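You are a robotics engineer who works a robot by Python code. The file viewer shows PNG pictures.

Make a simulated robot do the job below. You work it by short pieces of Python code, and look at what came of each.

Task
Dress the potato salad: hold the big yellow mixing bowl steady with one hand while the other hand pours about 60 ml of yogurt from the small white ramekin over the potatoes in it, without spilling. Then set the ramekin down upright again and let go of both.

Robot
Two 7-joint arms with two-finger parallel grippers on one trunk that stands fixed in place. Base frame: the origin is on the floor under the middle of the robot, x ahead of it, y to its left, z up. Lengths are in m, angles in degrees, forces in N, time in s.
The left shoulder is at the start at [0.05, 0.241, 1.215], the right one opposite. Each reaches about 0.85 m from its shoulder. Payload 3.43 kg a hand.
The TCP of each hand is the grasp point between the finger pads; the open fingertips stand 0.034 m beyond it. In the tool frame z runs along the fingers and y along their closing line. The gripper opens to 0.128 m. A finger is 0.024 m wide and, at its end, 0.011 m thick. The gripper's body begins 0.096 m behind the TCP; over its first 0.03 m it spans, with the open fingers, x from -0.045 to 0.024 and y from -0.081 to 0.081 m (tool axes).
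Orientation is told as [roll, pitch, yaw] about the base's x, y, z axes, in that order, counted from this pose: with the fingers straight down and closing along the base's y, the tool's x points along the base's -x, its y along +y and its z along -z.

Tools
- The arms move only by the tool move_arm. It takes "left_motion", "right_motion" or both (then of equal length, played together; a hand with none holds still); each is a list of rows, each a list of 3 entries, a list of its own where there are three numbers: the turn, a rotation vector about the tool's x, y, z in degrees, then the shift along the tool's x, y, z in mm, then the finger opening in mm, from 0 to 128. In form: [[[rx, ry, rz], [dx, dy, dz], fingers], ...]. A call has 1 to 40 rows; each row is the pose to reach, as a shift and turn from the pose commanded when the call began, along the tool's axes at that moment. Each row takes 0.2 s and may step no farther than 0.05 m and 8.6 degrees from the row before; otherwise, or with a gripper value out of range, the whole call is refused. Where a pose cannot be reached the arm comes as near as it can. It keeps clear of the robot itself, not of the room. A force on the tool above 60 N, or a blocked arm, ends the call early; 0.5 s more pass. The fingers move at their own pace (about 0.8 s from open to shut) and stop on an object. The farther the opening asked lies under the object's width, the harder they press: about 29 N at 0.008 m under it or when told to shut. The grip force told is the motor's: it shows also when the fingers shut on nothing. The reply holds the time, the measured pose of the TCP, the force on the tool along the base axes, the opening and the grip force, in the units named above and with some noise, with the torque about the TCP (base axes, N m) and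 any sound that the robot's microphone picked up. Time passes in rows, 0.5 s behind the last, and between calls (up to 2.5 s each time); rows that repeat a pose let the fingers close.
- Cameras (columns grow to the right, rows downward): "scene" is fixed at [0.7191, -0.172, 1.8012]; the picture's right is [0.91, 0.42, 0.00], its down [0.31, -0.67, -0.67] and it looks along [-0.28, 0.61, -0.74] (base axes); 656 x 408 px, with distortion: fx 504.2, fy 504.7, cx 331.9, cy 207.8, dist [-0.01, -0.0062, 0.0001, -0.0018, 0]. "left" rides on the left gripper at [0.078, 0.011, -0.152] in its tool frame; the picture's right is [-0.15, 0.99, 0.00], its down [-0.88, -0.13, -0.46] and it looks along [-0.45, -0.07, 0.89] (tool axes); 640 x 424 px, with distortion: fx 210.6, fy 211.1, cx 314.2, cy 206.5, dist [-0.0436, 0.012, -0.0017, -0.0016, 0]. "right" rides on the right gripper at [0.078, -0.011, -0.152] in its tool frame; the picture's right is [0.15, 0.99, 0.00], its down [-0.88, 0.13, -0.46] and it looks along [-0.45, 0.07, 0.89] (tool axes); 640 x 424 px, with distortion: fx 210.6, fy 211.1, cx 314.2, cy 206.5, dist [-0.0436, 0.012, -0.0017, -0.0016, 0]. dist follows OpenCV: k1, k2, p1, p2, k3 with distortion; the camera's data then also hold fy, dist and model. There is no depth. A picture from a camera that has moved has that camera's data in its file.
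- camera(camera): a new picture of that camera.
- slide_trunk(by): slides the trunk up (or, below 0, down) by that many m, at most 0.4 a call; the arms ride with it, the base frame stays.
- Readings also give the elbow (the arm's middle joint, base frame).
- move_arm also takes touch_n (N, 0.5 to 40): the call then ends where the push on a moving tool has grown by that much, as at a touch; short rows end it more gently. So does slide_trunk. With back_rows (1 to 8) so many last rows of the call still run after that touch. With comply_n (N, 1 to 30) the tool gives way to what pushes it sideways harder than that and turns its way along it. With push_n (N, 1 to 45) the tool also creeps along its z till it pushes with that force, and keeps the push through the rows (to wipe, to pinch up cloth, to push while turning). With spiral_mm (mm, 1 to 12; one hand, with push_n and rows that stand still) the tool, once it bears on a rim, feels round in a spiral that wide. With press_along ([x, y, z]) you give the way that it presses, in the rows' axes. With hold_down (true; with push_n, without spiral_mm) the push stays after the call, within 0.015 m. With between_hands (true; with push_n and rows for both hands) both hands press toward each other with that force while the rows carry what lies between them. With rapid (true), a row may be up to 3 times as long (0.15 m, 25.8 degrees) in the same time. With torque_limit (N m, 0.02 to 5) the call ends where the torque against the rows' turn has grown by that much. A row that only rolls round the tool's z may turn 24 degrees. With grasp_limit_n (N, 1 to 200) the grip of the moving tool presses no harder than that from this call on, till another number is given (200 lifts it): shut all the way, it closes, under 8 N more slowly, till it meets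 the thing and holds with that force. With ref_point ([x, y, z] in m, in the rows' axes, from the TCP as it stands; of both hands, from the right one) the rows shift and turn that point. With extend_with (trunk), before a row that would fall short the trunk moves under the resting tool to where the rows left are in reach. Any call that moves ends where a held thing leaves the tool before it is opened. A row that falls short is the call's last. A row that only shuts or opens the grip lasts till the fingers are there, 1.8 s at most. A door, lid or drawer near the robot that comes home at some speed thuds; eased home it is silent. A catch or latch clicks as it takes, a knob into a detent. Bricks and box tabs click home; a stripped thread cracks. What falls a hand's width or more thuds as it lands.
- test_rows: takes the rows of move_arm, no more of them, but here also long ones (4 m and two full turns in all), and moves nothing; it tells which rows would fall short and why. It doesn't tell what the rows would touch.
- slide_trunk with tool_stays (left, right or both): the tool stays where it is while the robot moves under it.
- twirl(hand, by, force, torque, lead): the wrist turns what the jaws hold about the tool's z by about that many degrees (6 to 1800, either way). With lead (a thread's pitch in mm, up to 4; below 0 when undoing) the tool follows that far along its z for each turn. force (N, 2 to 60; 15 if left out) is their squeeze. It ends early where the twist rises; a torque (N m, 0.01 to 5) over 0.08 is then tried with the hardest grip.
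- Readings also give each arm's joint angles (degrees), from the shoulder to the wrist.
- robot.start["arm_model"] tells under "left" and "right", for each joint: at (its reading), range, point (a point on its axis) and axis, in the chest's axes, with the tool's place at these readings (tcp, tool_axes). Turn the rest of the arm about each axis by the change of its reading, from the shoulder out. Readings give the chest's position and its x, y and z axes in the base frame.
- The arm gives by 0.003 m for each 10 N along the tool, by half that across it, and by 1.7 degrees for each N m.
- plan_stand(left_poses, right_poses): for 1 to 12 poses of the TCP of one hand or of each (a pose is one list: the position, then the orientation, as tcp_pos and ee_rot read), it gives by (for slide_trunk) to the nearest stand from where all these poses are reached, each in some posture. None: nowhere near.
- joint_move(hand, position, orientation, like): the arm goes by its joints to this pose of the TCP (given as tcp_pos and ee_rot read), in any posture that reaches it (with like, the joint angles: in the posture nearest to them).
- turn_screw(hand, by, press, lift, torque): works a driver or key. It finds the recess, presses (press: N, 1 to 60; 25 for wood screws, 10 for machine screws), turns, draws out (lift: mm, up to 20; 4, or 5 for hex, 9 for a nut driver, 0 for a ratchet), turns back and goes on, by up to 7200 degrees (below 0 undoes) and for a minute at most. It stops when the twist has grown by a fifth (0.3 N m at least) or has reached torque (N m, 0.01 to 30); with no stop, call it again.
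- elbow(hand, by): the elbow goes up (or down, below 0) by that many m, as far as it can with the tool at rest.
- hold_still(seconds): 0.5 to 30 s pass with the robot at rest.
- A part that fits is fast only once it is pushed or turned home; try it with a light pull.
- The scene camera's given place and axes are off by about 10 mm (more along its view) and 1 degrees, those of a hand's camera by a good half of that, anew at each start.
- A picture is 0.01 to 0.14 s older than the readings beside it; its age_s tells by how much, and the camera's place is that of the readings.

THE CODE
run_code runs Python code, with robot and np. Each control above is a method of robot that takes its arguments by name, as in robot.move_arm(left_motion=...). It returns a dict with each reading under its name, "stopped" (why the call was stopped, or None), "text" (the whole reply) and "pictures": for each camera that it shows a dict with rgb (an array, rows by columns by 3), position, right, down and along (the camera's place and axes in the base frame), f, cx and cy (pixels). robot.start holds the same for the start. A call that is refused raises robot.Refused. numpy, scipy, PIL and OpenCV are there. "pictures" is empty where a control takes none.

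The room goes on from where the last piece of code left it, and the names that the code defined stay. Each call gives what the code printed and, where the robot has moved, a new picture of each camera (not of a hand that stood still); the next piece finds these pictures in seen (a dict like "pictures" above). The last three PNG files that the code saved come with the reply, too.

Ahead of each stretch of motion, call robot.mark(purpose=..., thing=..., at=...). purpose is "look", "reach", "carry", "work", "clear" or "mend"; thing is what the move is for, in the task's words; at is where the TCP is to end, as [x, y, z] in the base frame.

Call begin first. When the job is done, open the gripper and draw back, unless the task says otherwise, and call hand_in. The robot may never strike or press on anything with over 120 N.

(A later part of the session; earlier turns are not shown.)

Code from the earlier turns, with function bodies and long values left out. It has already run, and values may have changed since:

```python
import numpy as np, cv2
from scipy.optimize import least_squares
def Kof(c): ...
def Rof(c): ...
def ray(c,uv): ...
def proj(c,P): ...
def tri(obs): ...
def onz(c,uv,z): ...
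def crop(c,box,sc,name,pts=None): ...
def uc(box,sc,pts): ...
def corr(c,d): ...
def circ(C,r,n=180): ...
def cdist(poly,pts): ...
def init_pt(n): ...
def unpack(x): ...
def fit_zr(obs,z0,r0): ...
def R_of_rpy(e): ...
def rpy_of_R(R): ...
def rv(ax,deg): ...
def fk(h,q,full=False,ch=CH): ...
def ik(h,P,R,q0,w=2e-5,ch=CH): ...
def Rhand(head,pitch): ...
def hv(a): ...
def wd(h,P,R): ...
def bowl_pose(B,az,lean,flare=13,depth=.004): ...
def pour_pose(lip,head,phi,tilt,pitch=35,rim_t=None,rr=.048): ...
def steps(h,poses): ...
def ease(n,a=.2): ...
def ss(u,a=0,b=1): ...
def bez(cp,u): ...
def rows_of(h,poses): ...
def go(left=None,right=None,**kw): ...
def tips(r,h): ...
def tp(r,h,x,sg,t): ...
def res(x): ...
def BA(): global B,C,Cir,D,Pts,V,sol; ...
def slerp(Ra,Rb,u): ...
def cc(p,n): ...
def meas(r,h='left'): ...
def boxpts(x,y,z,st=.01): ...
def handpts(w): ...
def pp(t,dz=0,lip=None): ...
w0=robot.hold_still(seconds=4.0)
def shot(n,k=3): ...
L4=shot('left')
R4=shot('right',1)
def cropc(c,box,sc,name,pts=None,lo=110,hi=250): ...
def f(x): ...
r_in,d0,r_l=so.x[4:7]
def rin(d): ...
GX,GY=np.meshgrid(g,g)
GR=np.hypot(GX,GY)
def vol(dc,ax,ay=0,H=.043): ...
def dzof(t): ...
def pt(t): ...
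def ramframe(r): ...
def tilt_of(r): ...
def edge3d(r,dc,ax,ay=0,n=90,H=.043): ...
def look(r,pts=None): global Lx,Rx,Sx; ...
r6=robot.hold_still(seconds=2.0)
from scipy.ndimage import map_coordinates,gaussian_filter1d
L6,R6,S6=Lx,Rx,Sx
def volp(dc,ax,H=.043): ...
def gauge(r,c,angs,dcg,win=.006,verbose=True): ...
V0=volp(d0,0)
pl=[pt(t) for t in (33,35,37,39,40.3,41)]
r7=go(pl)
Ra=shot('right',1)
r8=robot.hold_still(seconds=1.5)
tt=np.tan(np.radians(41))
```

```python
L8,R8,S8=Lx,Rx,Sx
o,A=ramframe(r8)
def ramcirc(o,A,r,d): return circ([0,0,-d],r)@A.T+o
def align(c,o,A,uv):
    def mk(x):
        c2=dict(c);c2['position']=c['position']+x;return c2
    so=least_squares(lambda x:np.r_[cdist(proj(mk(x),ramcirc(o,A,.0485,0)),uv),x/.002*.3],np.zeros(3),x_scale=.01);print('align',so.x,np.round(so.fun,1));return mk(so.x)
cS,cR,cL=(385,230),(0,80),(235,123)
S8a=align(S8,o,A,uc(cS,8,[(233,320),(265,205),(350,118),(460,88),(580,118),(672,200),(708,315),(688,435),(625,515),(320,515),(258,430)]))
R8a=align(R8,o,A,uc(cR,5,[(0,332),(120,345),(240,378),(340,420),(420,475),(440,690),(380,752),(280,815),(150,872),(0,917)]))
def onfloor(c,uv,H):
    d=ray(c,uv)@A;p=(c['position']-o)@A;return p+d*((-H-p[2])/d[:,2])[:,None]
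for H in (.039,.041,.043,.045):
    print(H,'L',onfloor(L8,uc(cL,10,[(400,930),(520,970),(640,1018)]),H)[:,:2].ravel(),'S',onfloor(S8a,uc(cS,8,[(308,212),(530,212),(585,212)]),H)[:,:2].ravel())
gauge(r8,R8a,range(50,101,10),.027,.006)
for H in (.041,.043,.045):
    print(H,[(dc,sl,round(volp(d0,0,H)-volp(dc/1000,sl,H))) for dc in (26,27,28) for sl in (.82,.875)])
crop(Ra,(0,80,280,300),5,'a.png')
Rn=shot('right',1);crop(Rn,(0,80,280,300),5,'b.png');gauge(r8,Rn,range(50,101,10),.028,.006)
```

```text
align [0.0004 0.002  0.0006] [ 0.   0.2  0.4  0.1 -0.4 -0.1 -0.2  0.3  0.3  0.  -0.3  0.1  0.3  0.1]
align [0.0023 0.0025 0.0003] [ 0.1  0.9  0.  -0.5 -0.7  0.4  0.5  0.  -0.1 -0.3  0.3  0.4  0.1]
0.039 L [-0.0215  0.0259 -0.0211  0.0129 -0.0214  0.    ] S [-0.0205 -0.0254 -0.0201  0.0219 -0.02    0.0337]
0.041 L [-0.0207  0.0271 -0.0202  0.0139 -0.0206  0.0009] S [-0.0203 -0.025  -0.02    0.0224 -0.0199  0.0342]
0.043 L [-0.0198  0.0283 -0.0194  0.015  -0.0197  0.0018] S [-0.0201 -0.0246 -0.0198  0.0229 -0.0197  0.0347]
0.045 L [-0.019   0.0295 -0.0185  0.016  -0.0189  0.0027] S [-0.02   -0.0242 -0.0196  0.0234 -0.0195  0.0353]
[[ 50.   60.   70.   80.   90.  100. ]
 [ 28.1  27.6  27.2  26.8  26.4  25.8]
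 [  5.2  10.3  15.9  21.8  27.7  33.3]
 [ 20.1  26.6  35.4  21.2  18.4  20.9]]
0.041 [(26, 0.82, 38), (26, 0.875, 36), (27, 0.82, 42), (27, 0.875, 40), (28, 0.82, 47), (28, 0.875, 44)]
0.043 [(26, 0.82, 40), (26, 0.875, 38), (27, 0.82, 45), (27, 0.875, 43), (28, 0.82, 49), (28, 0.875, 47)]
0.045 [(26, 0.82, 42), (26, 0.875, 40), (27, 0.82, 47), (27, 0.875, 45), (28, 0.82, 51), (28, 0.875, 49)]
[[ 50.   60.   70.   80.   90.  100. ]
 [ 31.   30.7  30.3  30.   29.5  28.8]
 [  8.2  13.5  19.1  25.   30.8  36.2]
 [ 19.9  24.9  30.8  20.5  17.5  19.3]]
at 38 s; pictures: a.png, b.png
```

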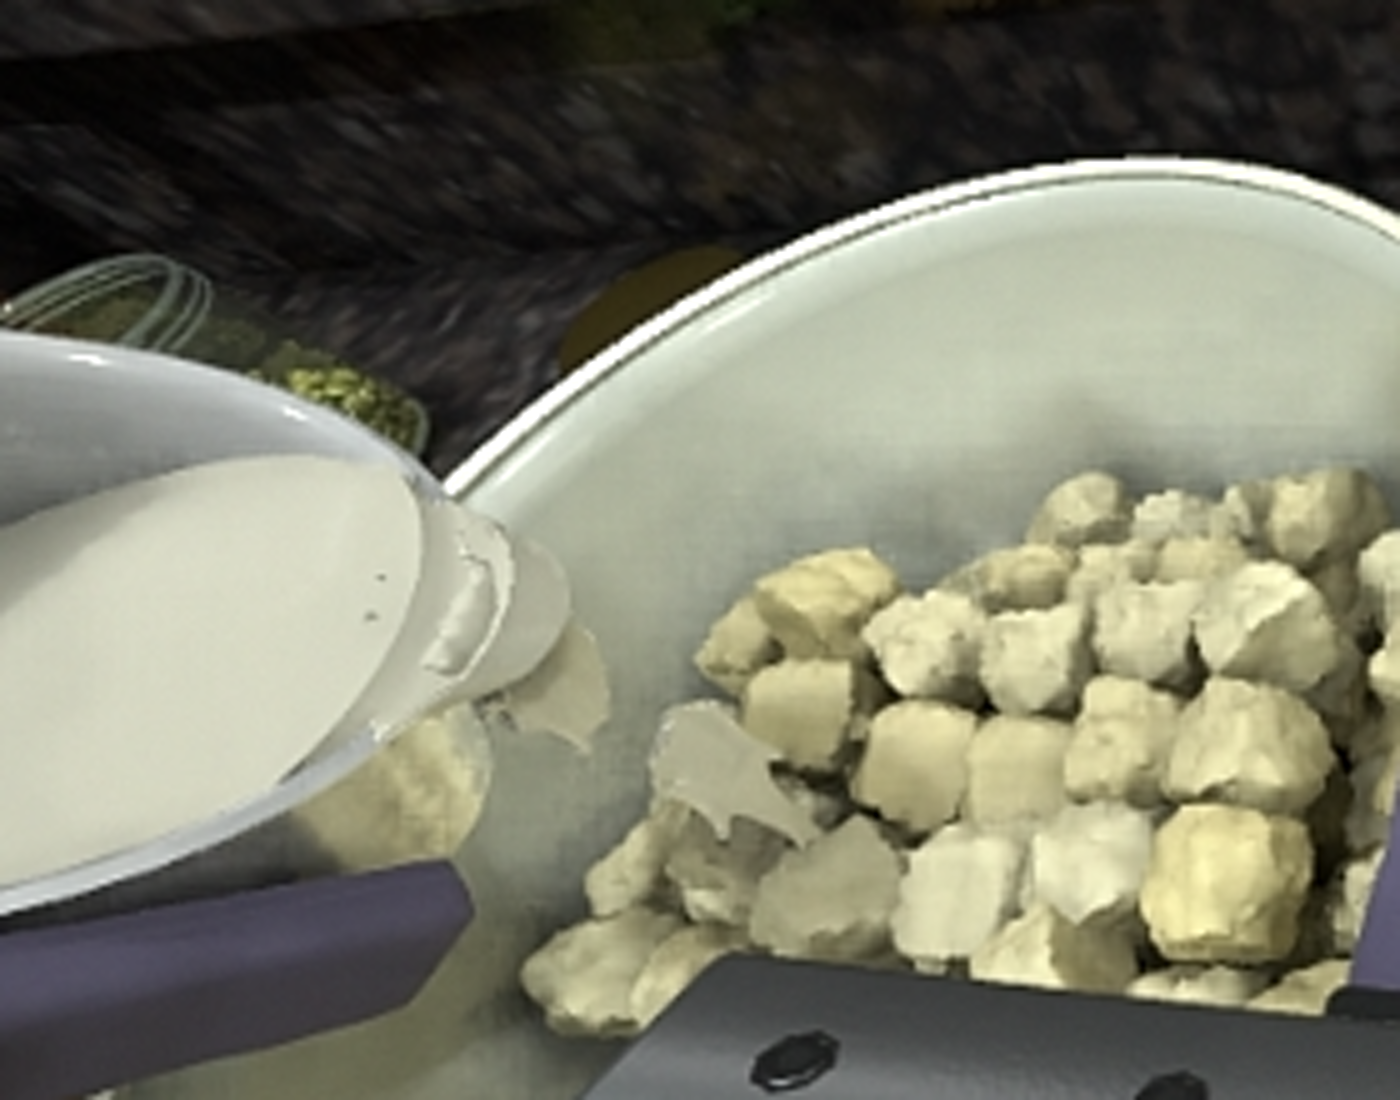

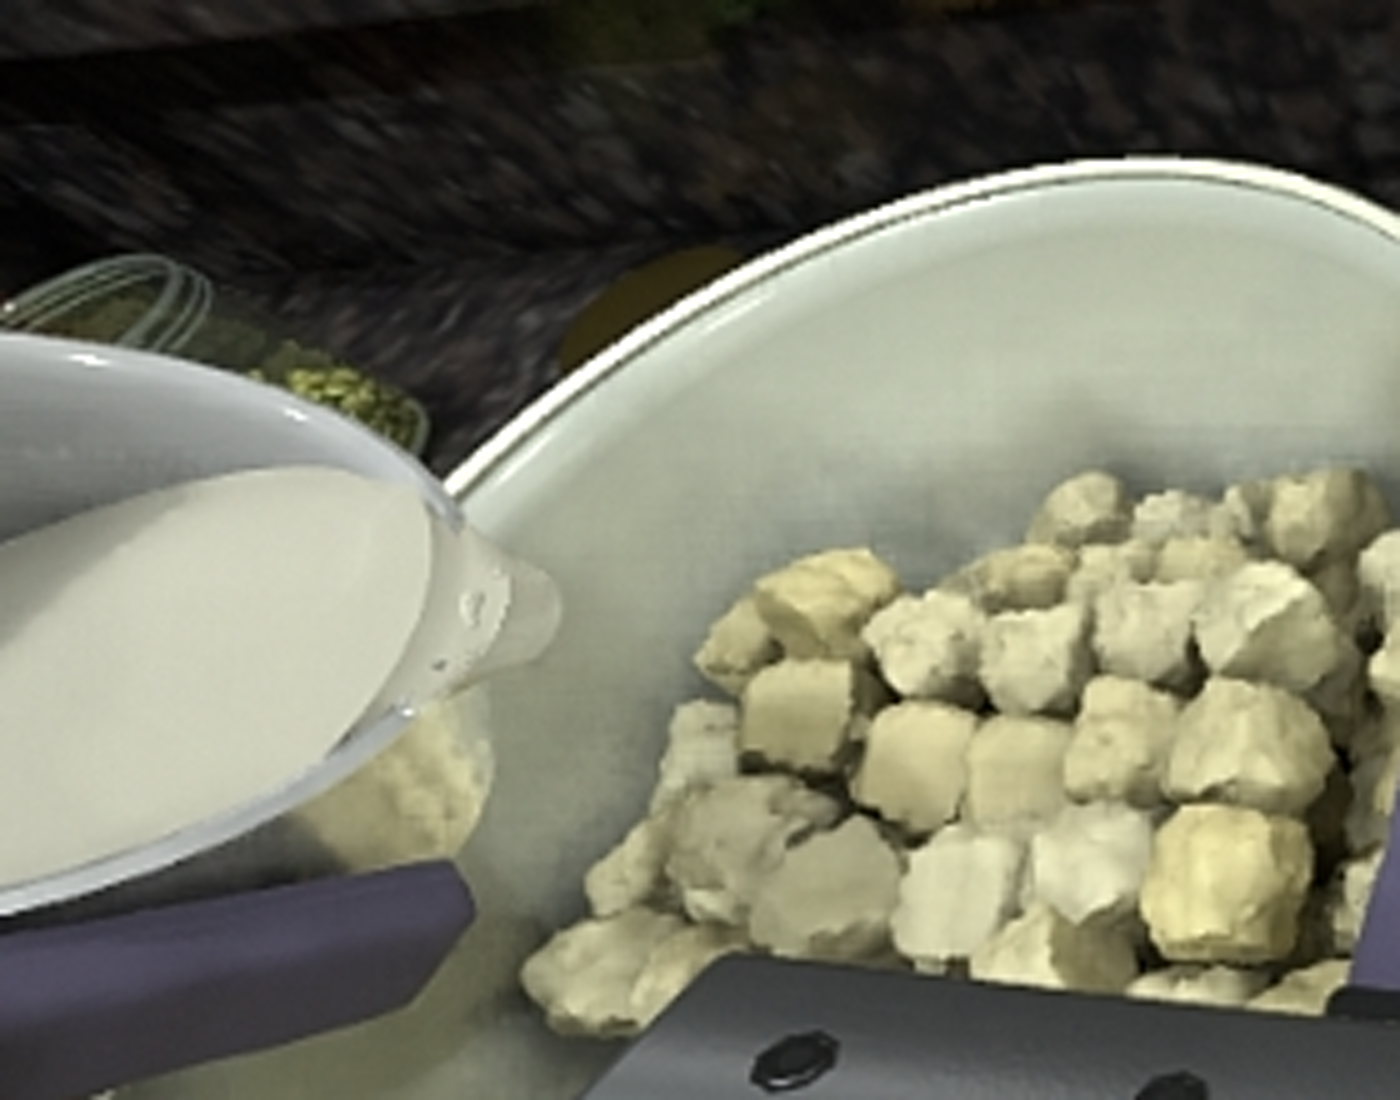

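```python
pl=[pt(t) for t in (42,43.5,44.6,45.2)]
robot.mark(purpose='work',thing='yogurt from the small white ramekin',at=pl[-1][0].tolist())
r9=go(pl)
r10=robot.hold_still(seconds=3.0);print(r10['clock'],r10['left_mean force'],r10['right_mean force'],tilt_of(r10))
tt=np.tan(np.radians(45))
look(r10)
gauge(r10,Rx,range(50,101,10),.034,.006);gauge(r10,Lx,range(50,101,10),.032,.006)
```

```text
clock: 39.2
left_tcp_pos: [0.688, 0.3356, 1.1437]
left_ee_rot: [-22.3, 19.4, 129.3]
left_wrist_force: [-0.3, -0.2, -2.0]
left_torque: [-0.03, 0.01, 0.0]
left_gripper_width: 0.094
left_finger_force: 23.1
left_joint angles: [92.4, 37.4, -65.4, 60.1, -111.9, 85.9, -28.0]
left_elbow: [0.3065, 0.4163, 1.2331]
right_tcp_pos: [0.7285, 0.1325, 1.0715]
right_ee_rot: [-25.3, 53.4, 159.4]
right_wrist_force: [-0.9, 1.1, 0.7]
right_torque: [-0.08, -0.07, 0.13]
right_gripper_width: 0.0099
right_finger_force: 22.5
right_joint angles: [93.8, -17.4, -105.0, 37.5, -126.4, 47.9, 84.9]
right_elbow: [0.3397, -0.1274, 1.23]
left joints allow a turn about the tool's z of: [140.0, -220.0]
trunk travel left (down, up): [-0.386, 0.015]
chest position: [-0.0001, 0.0, 1.2151]
chest axes: [[1.0, 0.0, -0.0001], [0.0, 1.0, -0.0003], [0.0001, 0.0003, 1.0]]
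left err mm [ 0.1232 -2.0771 -0.2446] deg [ 0.1853 -0.0822 -0.0547]
right err mm [0.2251 0.0103 0.0508] deg [-0.238  -0.1177  0.1501]
42.4 [0.02, 0.02, -2.41] [-1.48, 1.14, 0.3] (np.float64(45.45970434852986), np.float64(-0.16195128693942631))
[[ 50.   60.   70.   80.   90.  100. ]
 [ 35.7  35.   34.3  33.8  33.1  32.2]
 [  9.3  15.1  21.4  28.1  34.7  40.8]
 [ 18.   22.2  28.7  15.4  14.6  17.7]]
[[ 50.   60.   70.   80.   90.  100. ]
 [ 34.3  33.3  31.9  33.6  31.   29.2]
 [  7.9  13.3  18.9  27.9  32.6  37.9]
 [ 20.5  17.6  23.    9.2   4.2   5.9]]
at 44 s; pictures: scene, left, a.png, b.png, c.png
```

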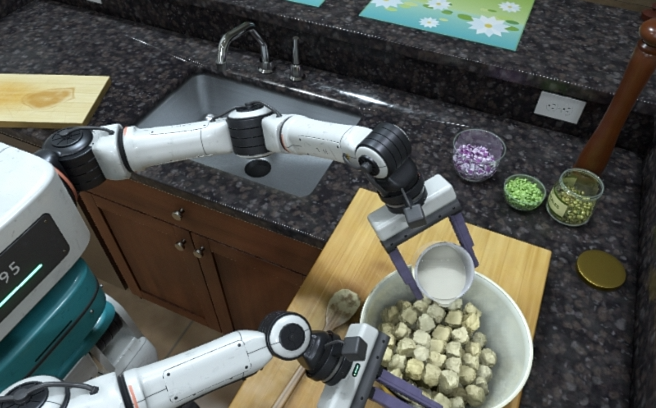

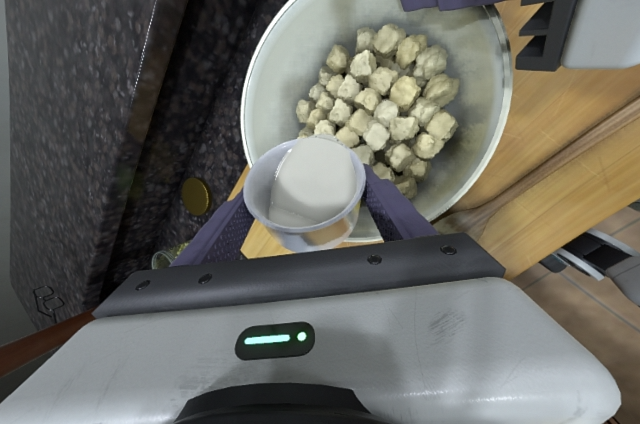

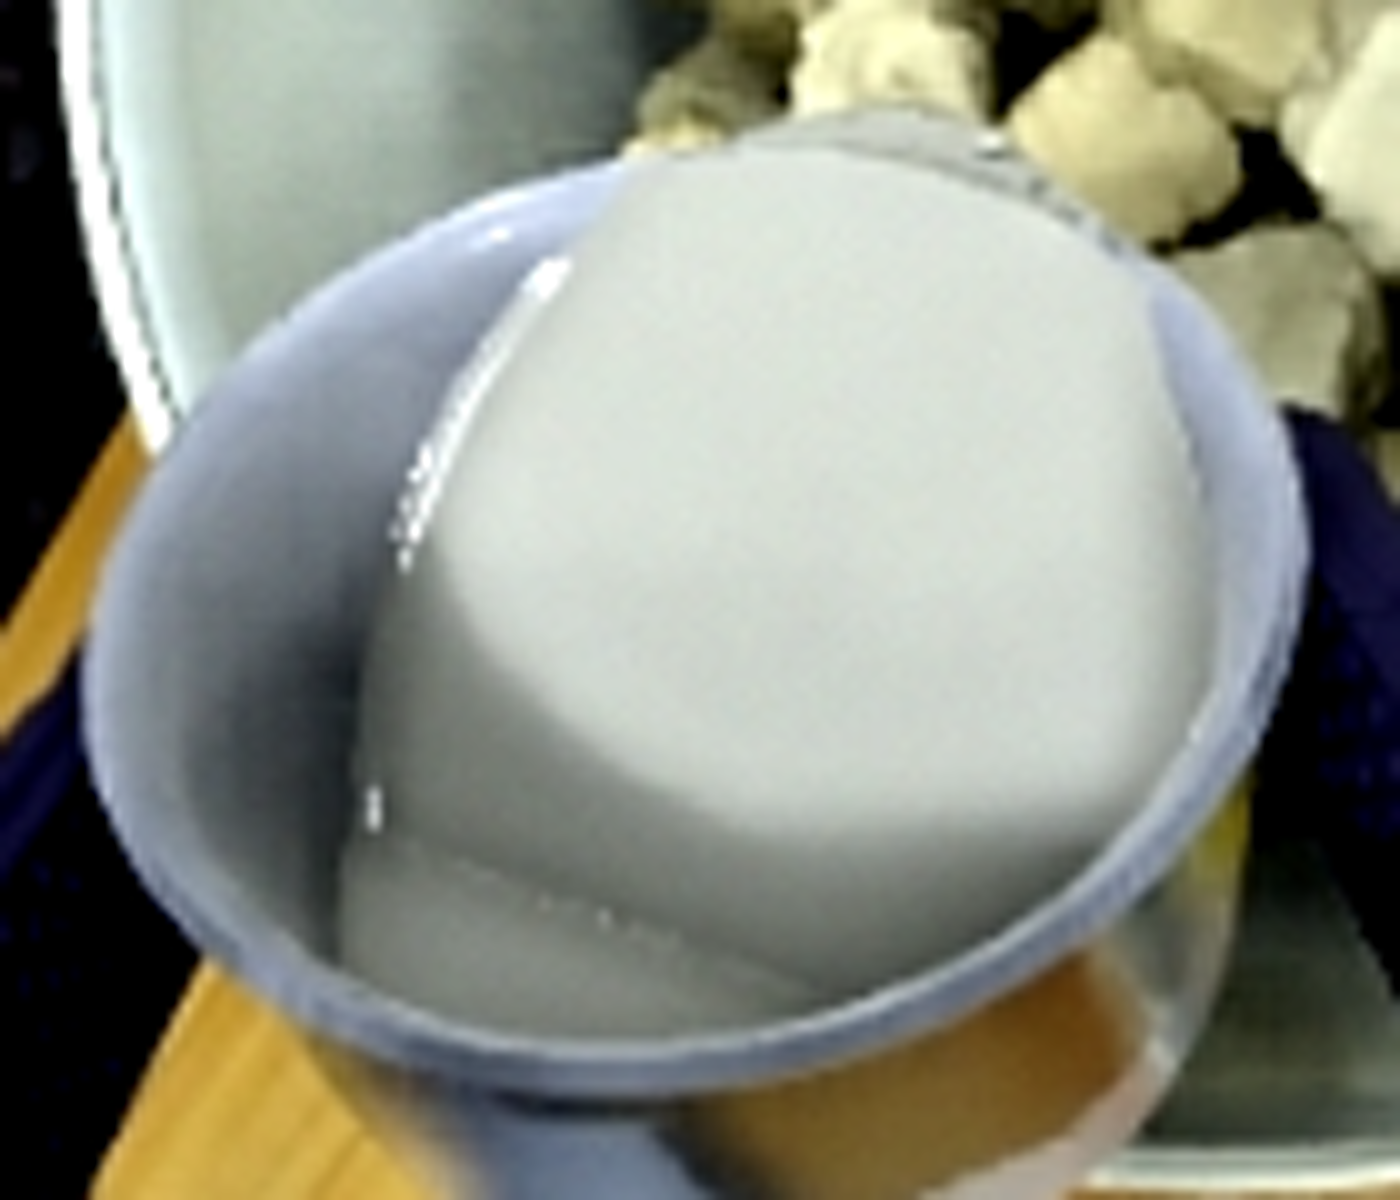

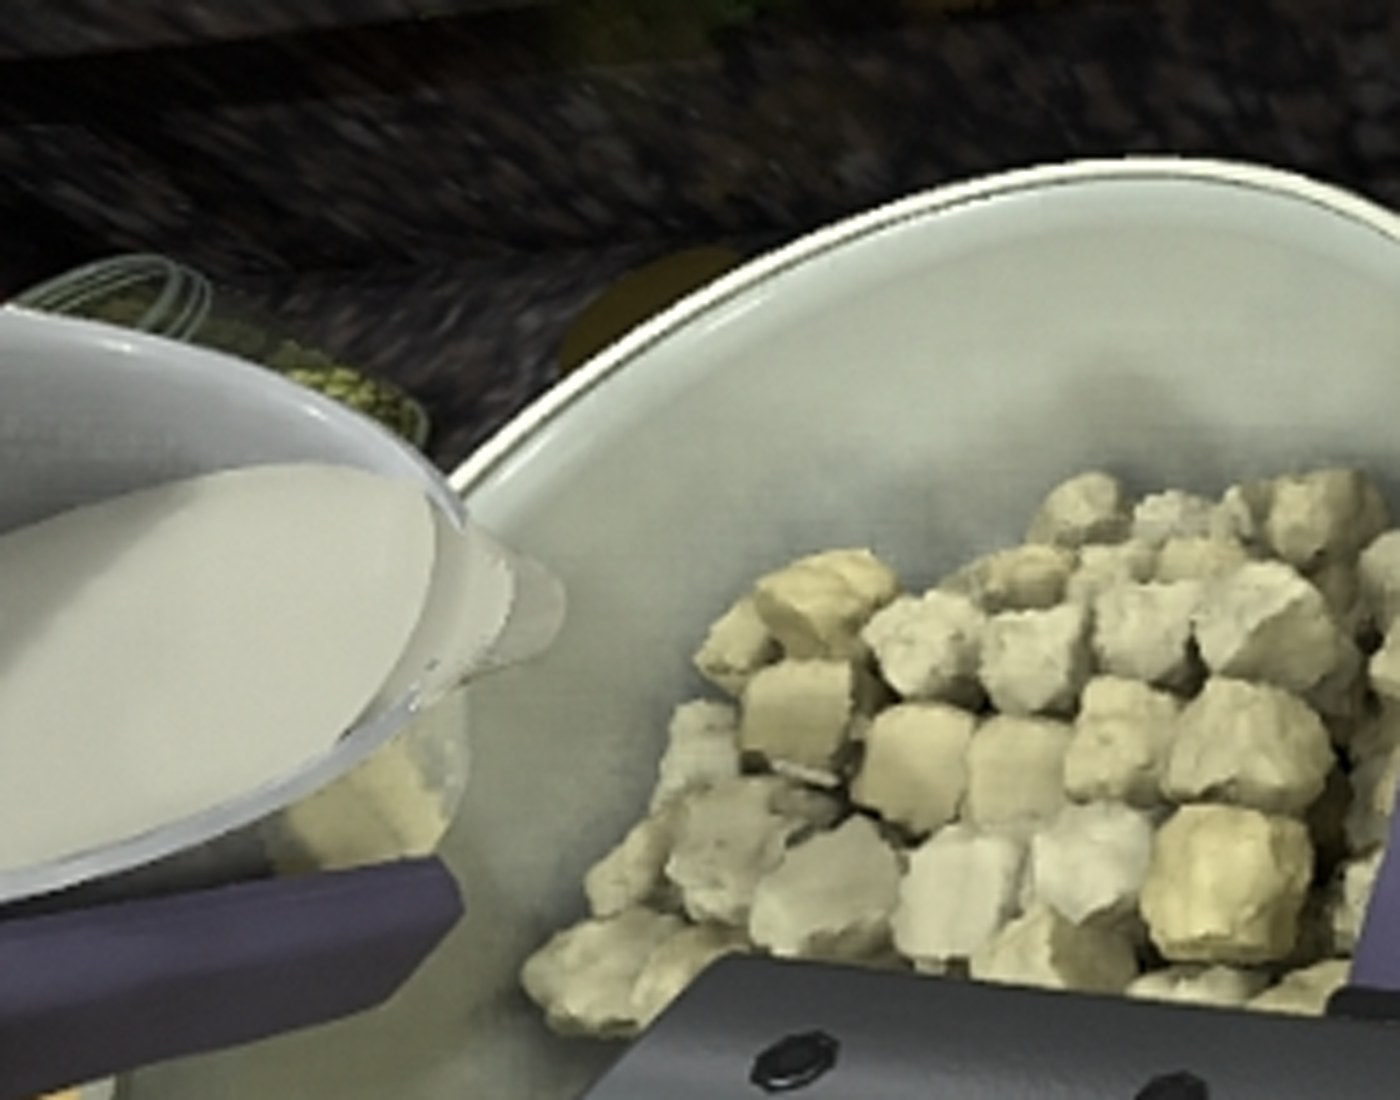

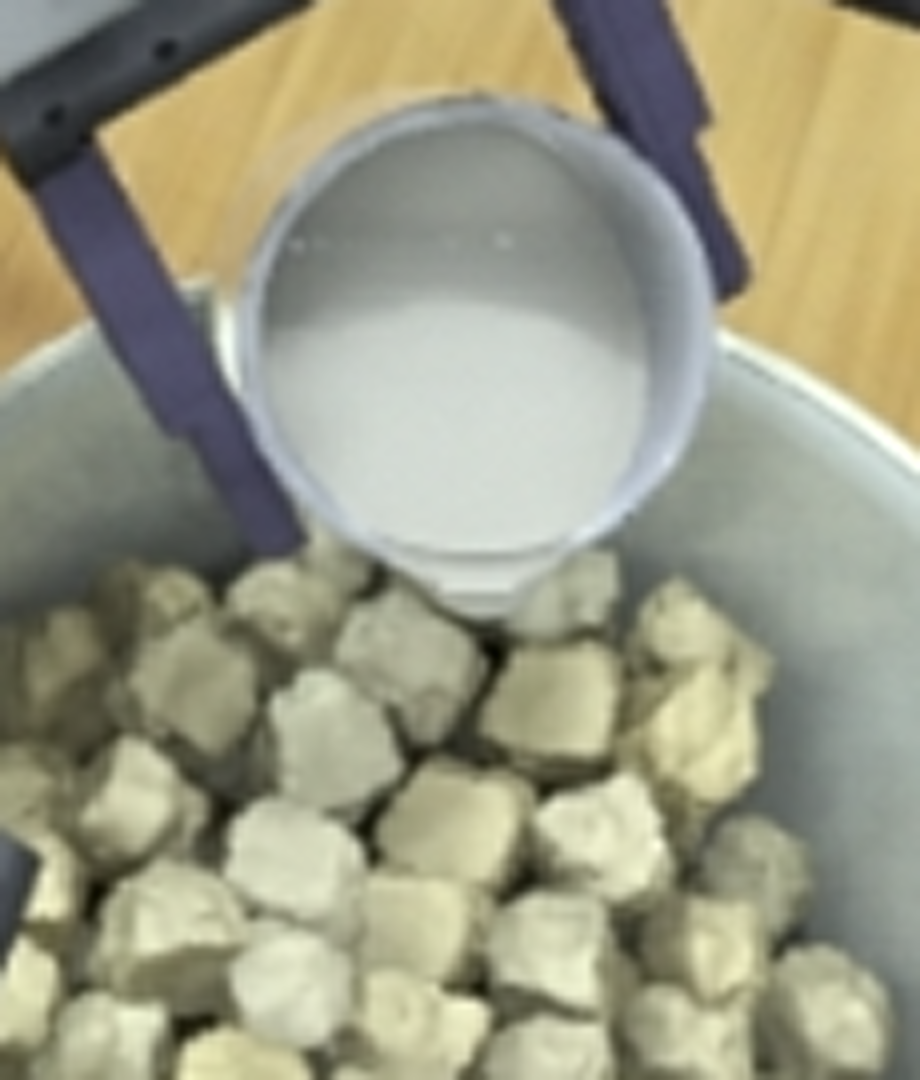

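```python
L10,R10,S10=Lx,Rx,Sx
o,A=ramframe(r10)
fl=onfloor(L10,uc(cL,10,[(410,845),(605,917),(810,992)]),.0425);print(fl)
xb=fl[:,0].mean()
for dc in (.030,.031,.032):
    sl=(.0425-dc)/-xb;print(dc,sl,volp(d0,0,.0425)-volp(dc,sl,.0425),volp(d0,0,.0425)-volp(dc,.93,.0425),volp(.0171,0,.0425)-volp(dc,.93,.0425))
Rn=shot('right',1);gauge(r10,Rn,range(50,101,10),.034,.006)
```

```text
[[-0.0136  0.0317 -0.0425]
 [-0.0139  0.0094 -0.0425]
 [-0.0141 -0.0123 -0.0425]]
0.03 0.9031941748701662 52.991173437110206 51.79394305785962 49.23576053680404
0.031 0.8309386408805528 60.10921970260412 55.64706318087897 53.08888065982339
0.032 0.7586831068909395 67.18440066623128 59.41146798908848 56.853285468032894
[[ 50.   60.   70.   80.   90.  100. ]
 [ 35.8  35.2  34.6  34.1  33.3  32.6]
 [  9.4  15.3  21.7  28.4  34.9  41.2]
 [ 22.4  27.6  32.6  18.3  17.8  22.6]]
at 47 s; pictures: none, as the robot has not moved
```

```python
pl=[pt(t) for t in (46,46.8)]
robot.mark(purpose='work',thing='yogurt from the small white ramekin',at=pl[-1][0].tolist())
r11=go(pl)
r12=robot.hold_still(seconds=3.0);print(r12['clock'],r12['left_mean force'],r12['right_mean force'],tilt_of(r12))
look(r12)
gauge(r12,Rx,range(50,101,10),.036,.006);gauge(r12,Lx,range(50,101,10),.034,.006)
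```

```text
clock: 47.7
left_tcp_pos: [0.6875, 0.3368, 1.1455]
left_ee_rot: [-22.4, 18.1, 129.1]
left_wrist_force: [-0.7, 0.3, -1.2]
left_torque: [-0.01, -0.02, -0.02]
left_gripper_width: 0.094
left_finger_force: 23.5
left_joint angles: [93.3, 36.4, -66.1, 58.8, -112.4, 86.9, -28.6]
left_elbow: [0.3077, 0.4092, 1.2398]
right_tcp_pos: [0.7284, 0.1325, 1.0715]
right_ee_rot: [-25.3, 53.4, 159.4]
right_wrist_force: [-1.1, 1.2, -0.4]
right_torque: [-0.13, 0.25, 0.42]
right_gripper_width: 0.0099
right_finger_force: 23.1
right_joint angles: [93.8, -17.4, -105.0, 37.5, -126.4, 47.9, 84.9]
right_elbow: [0.3397, -0.1274, 1.23]
left joints allow a turn about the tool's z of: [140.0, -220.0]
trunk travel left (down, up): [-0.386, 0.015]
chest position: [-0.0001, 0.0, 1.2151]
chest axes: [[1.0, 0.0, -0.0001], [0.0, 1.0, -0.0003], [0.0001, 0.0003, 1.0]]
left err mm [-0.7266 -0.1269  0.1667] deg [-0.1993 -0.007  -0.2235]
right err mm [0.1251 0.0103 0.0508] deg [-0.238  -0.1177  0.1501]
50.9 [0.09, 0.06, -2.42] [-1.51, 1.08, 0.38] (np.float64(46.743513014443714), np.float64(0.1631514385394686))
[[ 50.   60.   70.   80.   90.  100. ]
 [ 37.1  36.4  36.   35.4  34.6  33.7]
 [  9.3  15.4  22.3  29.2  36.   42.5]
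 [ 18.3  24.5  24.5  14.4  15.   19.1]]
[[ 50.   60.   70.   80.   90.  100. ]
 [ 34.2  33.1  31.9  30.5  30.1  29.2]
 [  6.3  12.   18.1  24.3  31.5  38. ]
 [ 15.9  17.1  16.2   5.5   4.4   3.9]]
at 52 s; pictures: scene, a.png, b.png, c.png
```

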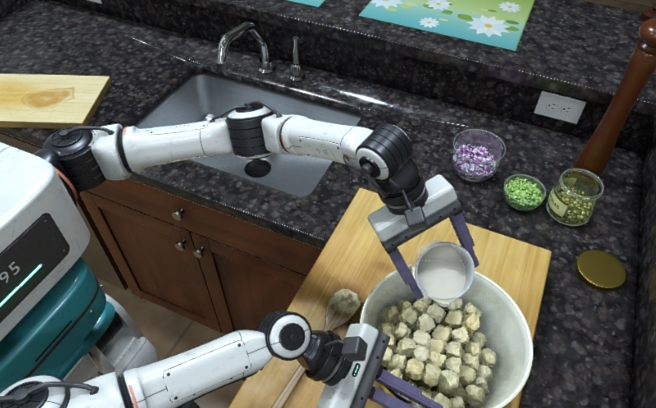

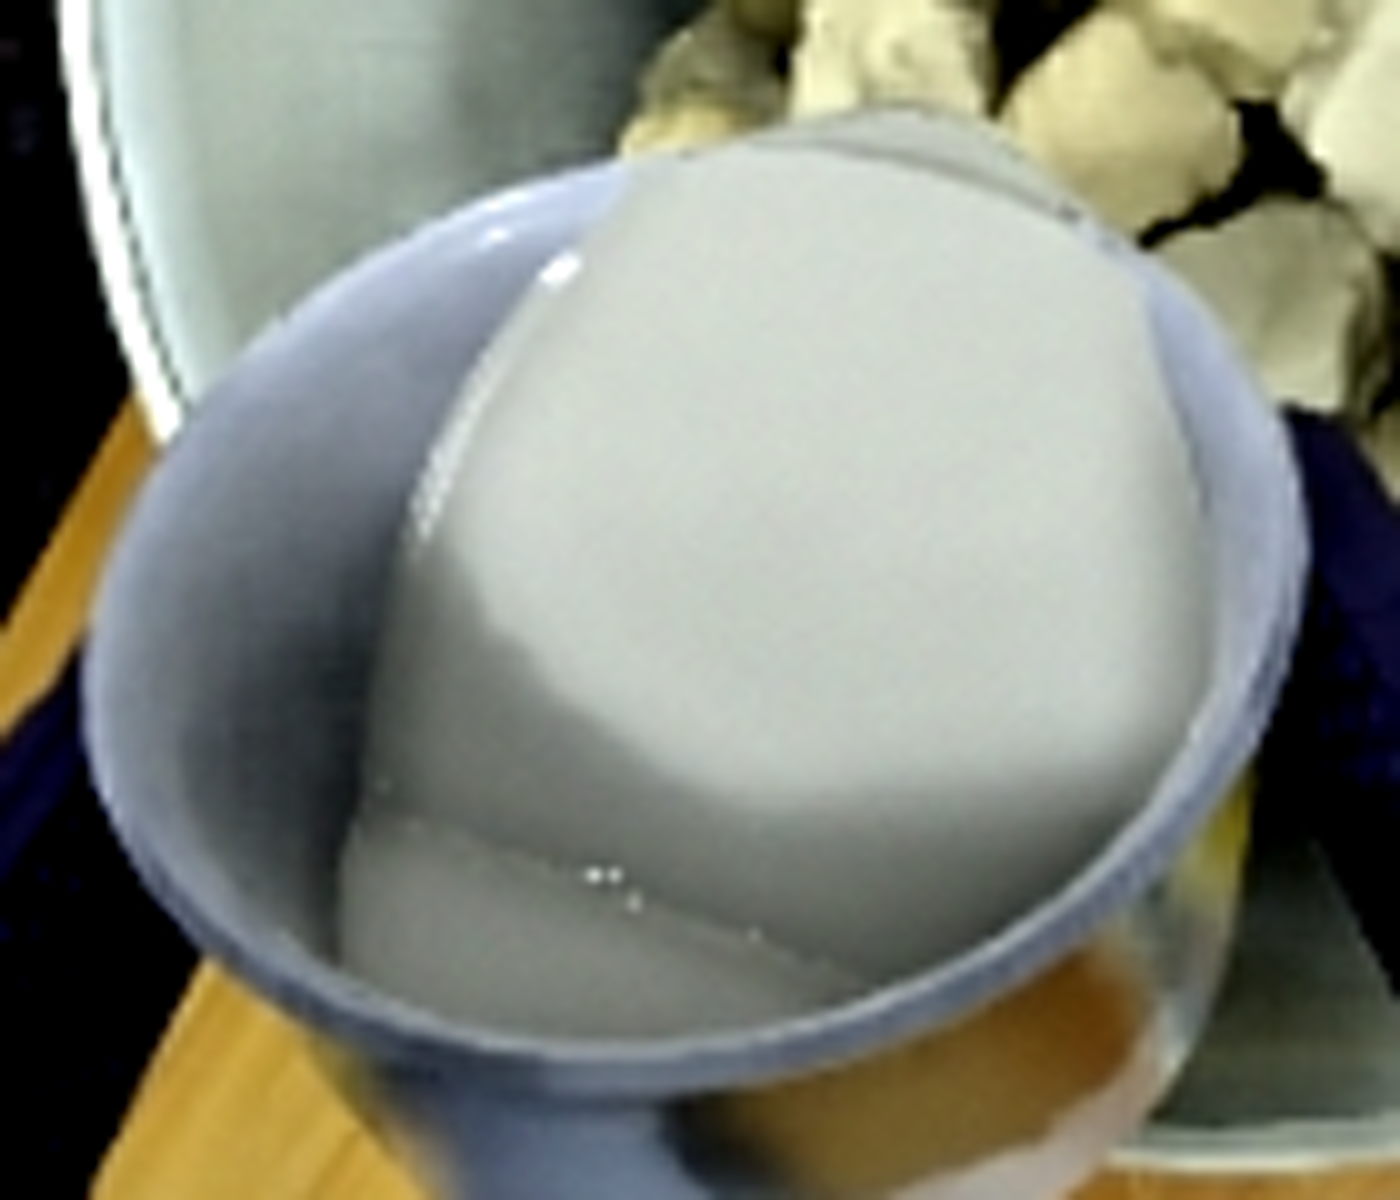

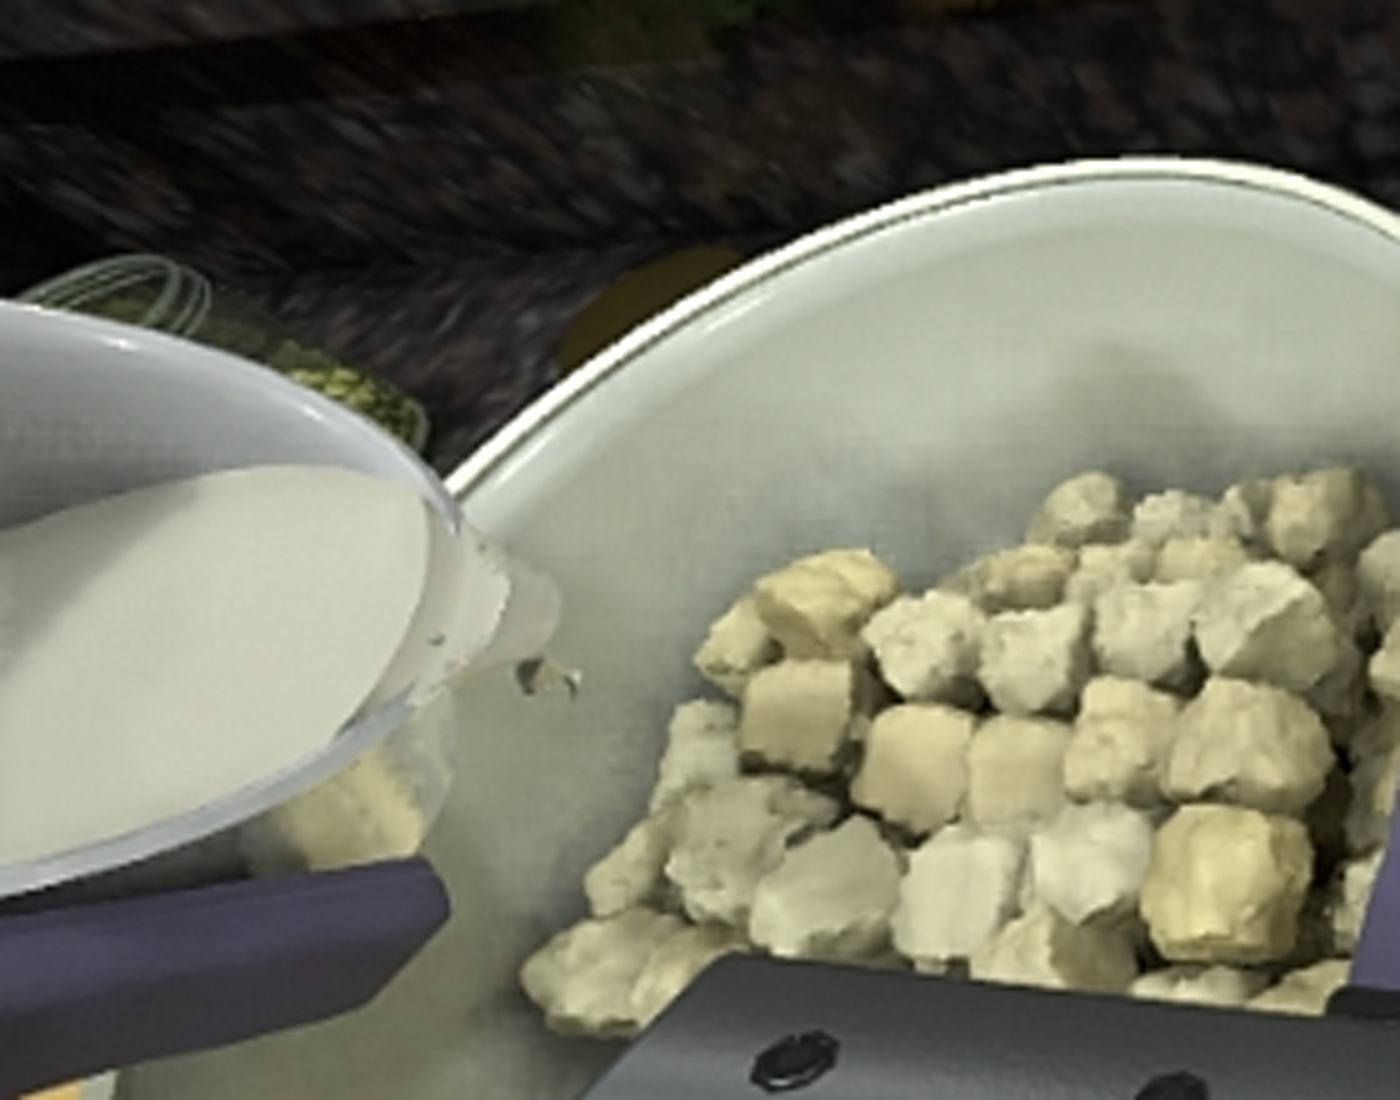

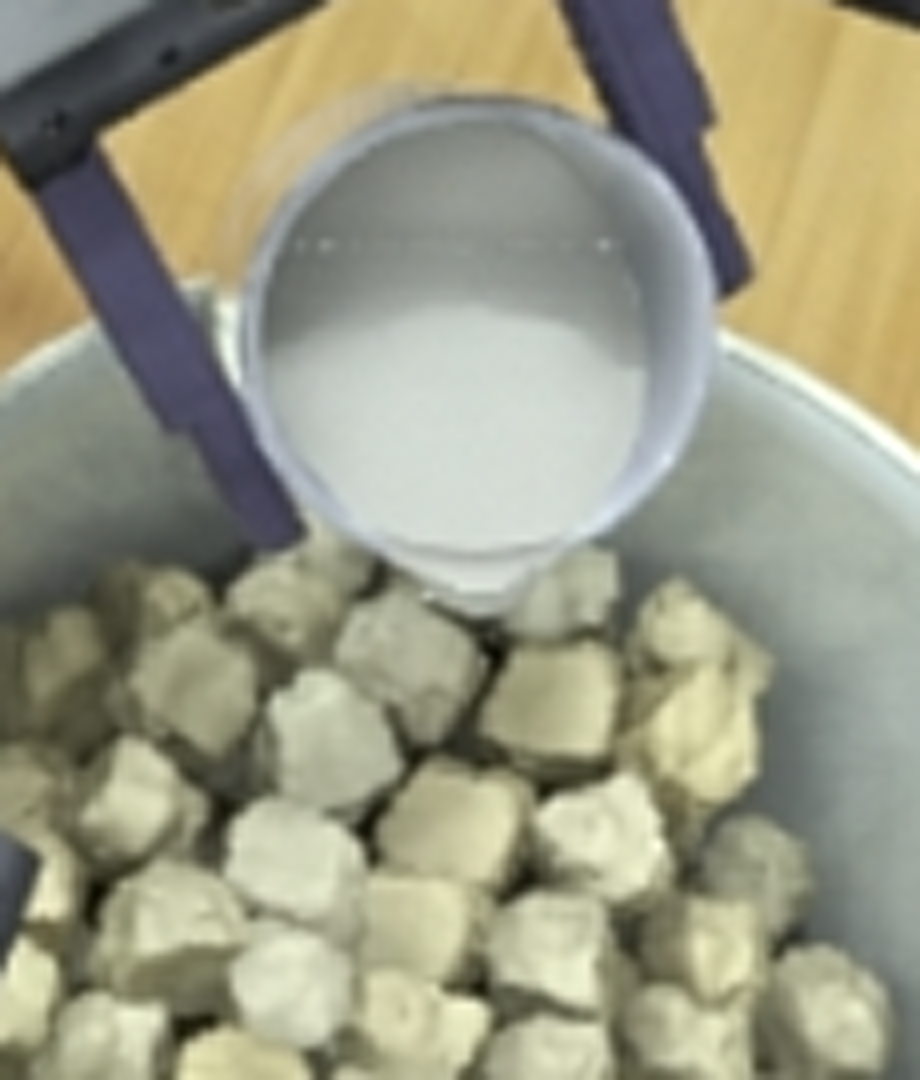

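```python
o,A=ramframe(r12);print(onfloor(Lx,uc(cL,10,[(410,823),(620,888),(830,970)]),.0425))
pl=[pt(46.8*(1-u)) for u in ease(12,.3)];print(steps('left',pl))
robot.mark(purpose='work',thing='small white ramekin',at=pl[-1][0].tolist())
r13=go(pl)
r14=robot.hold_still(seconds=2.0);print(r14['clock'],r14['left_mean force'],r14['right_mean force'],tilt_of(r14))
look(r14,edge3d(r14,.0285,0))
g14=gauge(r14,Lx,range(-30,131,10),.028,.007);gauge(r14,Rx,range(70,121,10),.029,.007)
```

```text
[[-0.0104  0.0351 -0.0425]
 [-0.0094  0.0114 -0.0425]
 [-0.0102 -0.0114 -0.0425]]
(np.float64(0.005017278469670897), np.float64(4.966824058682184))
clock: 55.5
left_tcp_pos: [0.6853, 0.3435, 1.1252]
left_ee_rot: [0.1, 62.1, 145.2]
left_wrist_force: [0.5, -1.3, -2.2]
left_torque: [0.01, 0.02, -0.02]
left_gripper_width: 0.094
left_finger_force: 23.2
left_joint angles: [64.8, 54.7, -44.0, 72.7, -82.7, 53.1, -31.8]
left_elbow: [0.2286, 0.4849, 1.1467]
right_tcp_pos: [0.7285, 0.1325, 1.0715]
right_ee_rot: [-25.3, 53.4, 159.4]
right_wrist_force: [-1.3, 1.8, 0.8]
right_torque: [-0.18, -0.03, 0.14]
right_gripper_width: 0.0099
right_finger_force: 23.3
right_joint angles: [93.8, -17.4, -105.0, 37.5, -126.4, 47.9, 84.8]
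right_elbow: [0.3397, -0.1274, 1.23]
left joints allow a turn about the tool's z of: [140.0, -200.0]
trunk travel left (down, up): [-0.386, 0.015]
chest position: [-0.0001, 0.0, 1.2151]
chest axes: [[1.0, 0.0, -0.0001], [0.0, 1.0, -0.0003], [0.0001, 0.0003, 1.0]]
left err mm [-0.156   0.6314  0.3835] deg [-0.0957 -0.0552  0.1117]
right err mm [0.2251 0.0103 0.0508] deg [-0.238  -0.1177  0.1501]
57.7 [-0.02, 0.08, -2.43] [-1.35, 1.12, 0.29] (np.float64(0.3005022307912765), np.float64(0.28020886518943394))
[[-30.  -20.  -10.    0.   10.   20.   30.   40.   50.   60.   70.   80.   90.  100.  110.  120.  130. ]
 [ 25.5  25.5  25.3  25.2  25.3  25.4  25.9  26.3  26.7  27.4  27.9  28.7  29.5  29.8  30.7  30.8  30. ]
 [ 25.4  25.4  25.1  25.   25.   25.1  25.6  26.   26.4  27.1  27.6  28.5  29.3  29.6  30.6  30.7  30. ]
 [ 12.9  15.2  19.6  17.5  18.1  18.   23.9  24.5  23.7  18.4  20.9  17.6  17.   14.4  13.4  15.3   5.1]]
[[ 70.   80.   90.  100.  110.  120. ]
 [ 26.1  34.4  24.7  28.8  31.9  33.8]
 [ 25.8  34.2  24.5  28.6  31.8  33.7]
 [  1.6   1.9  17.8  28.6  29.7  31.2]]
at 59 s; pictures: scene, left, a.png, b.png, c.png
```

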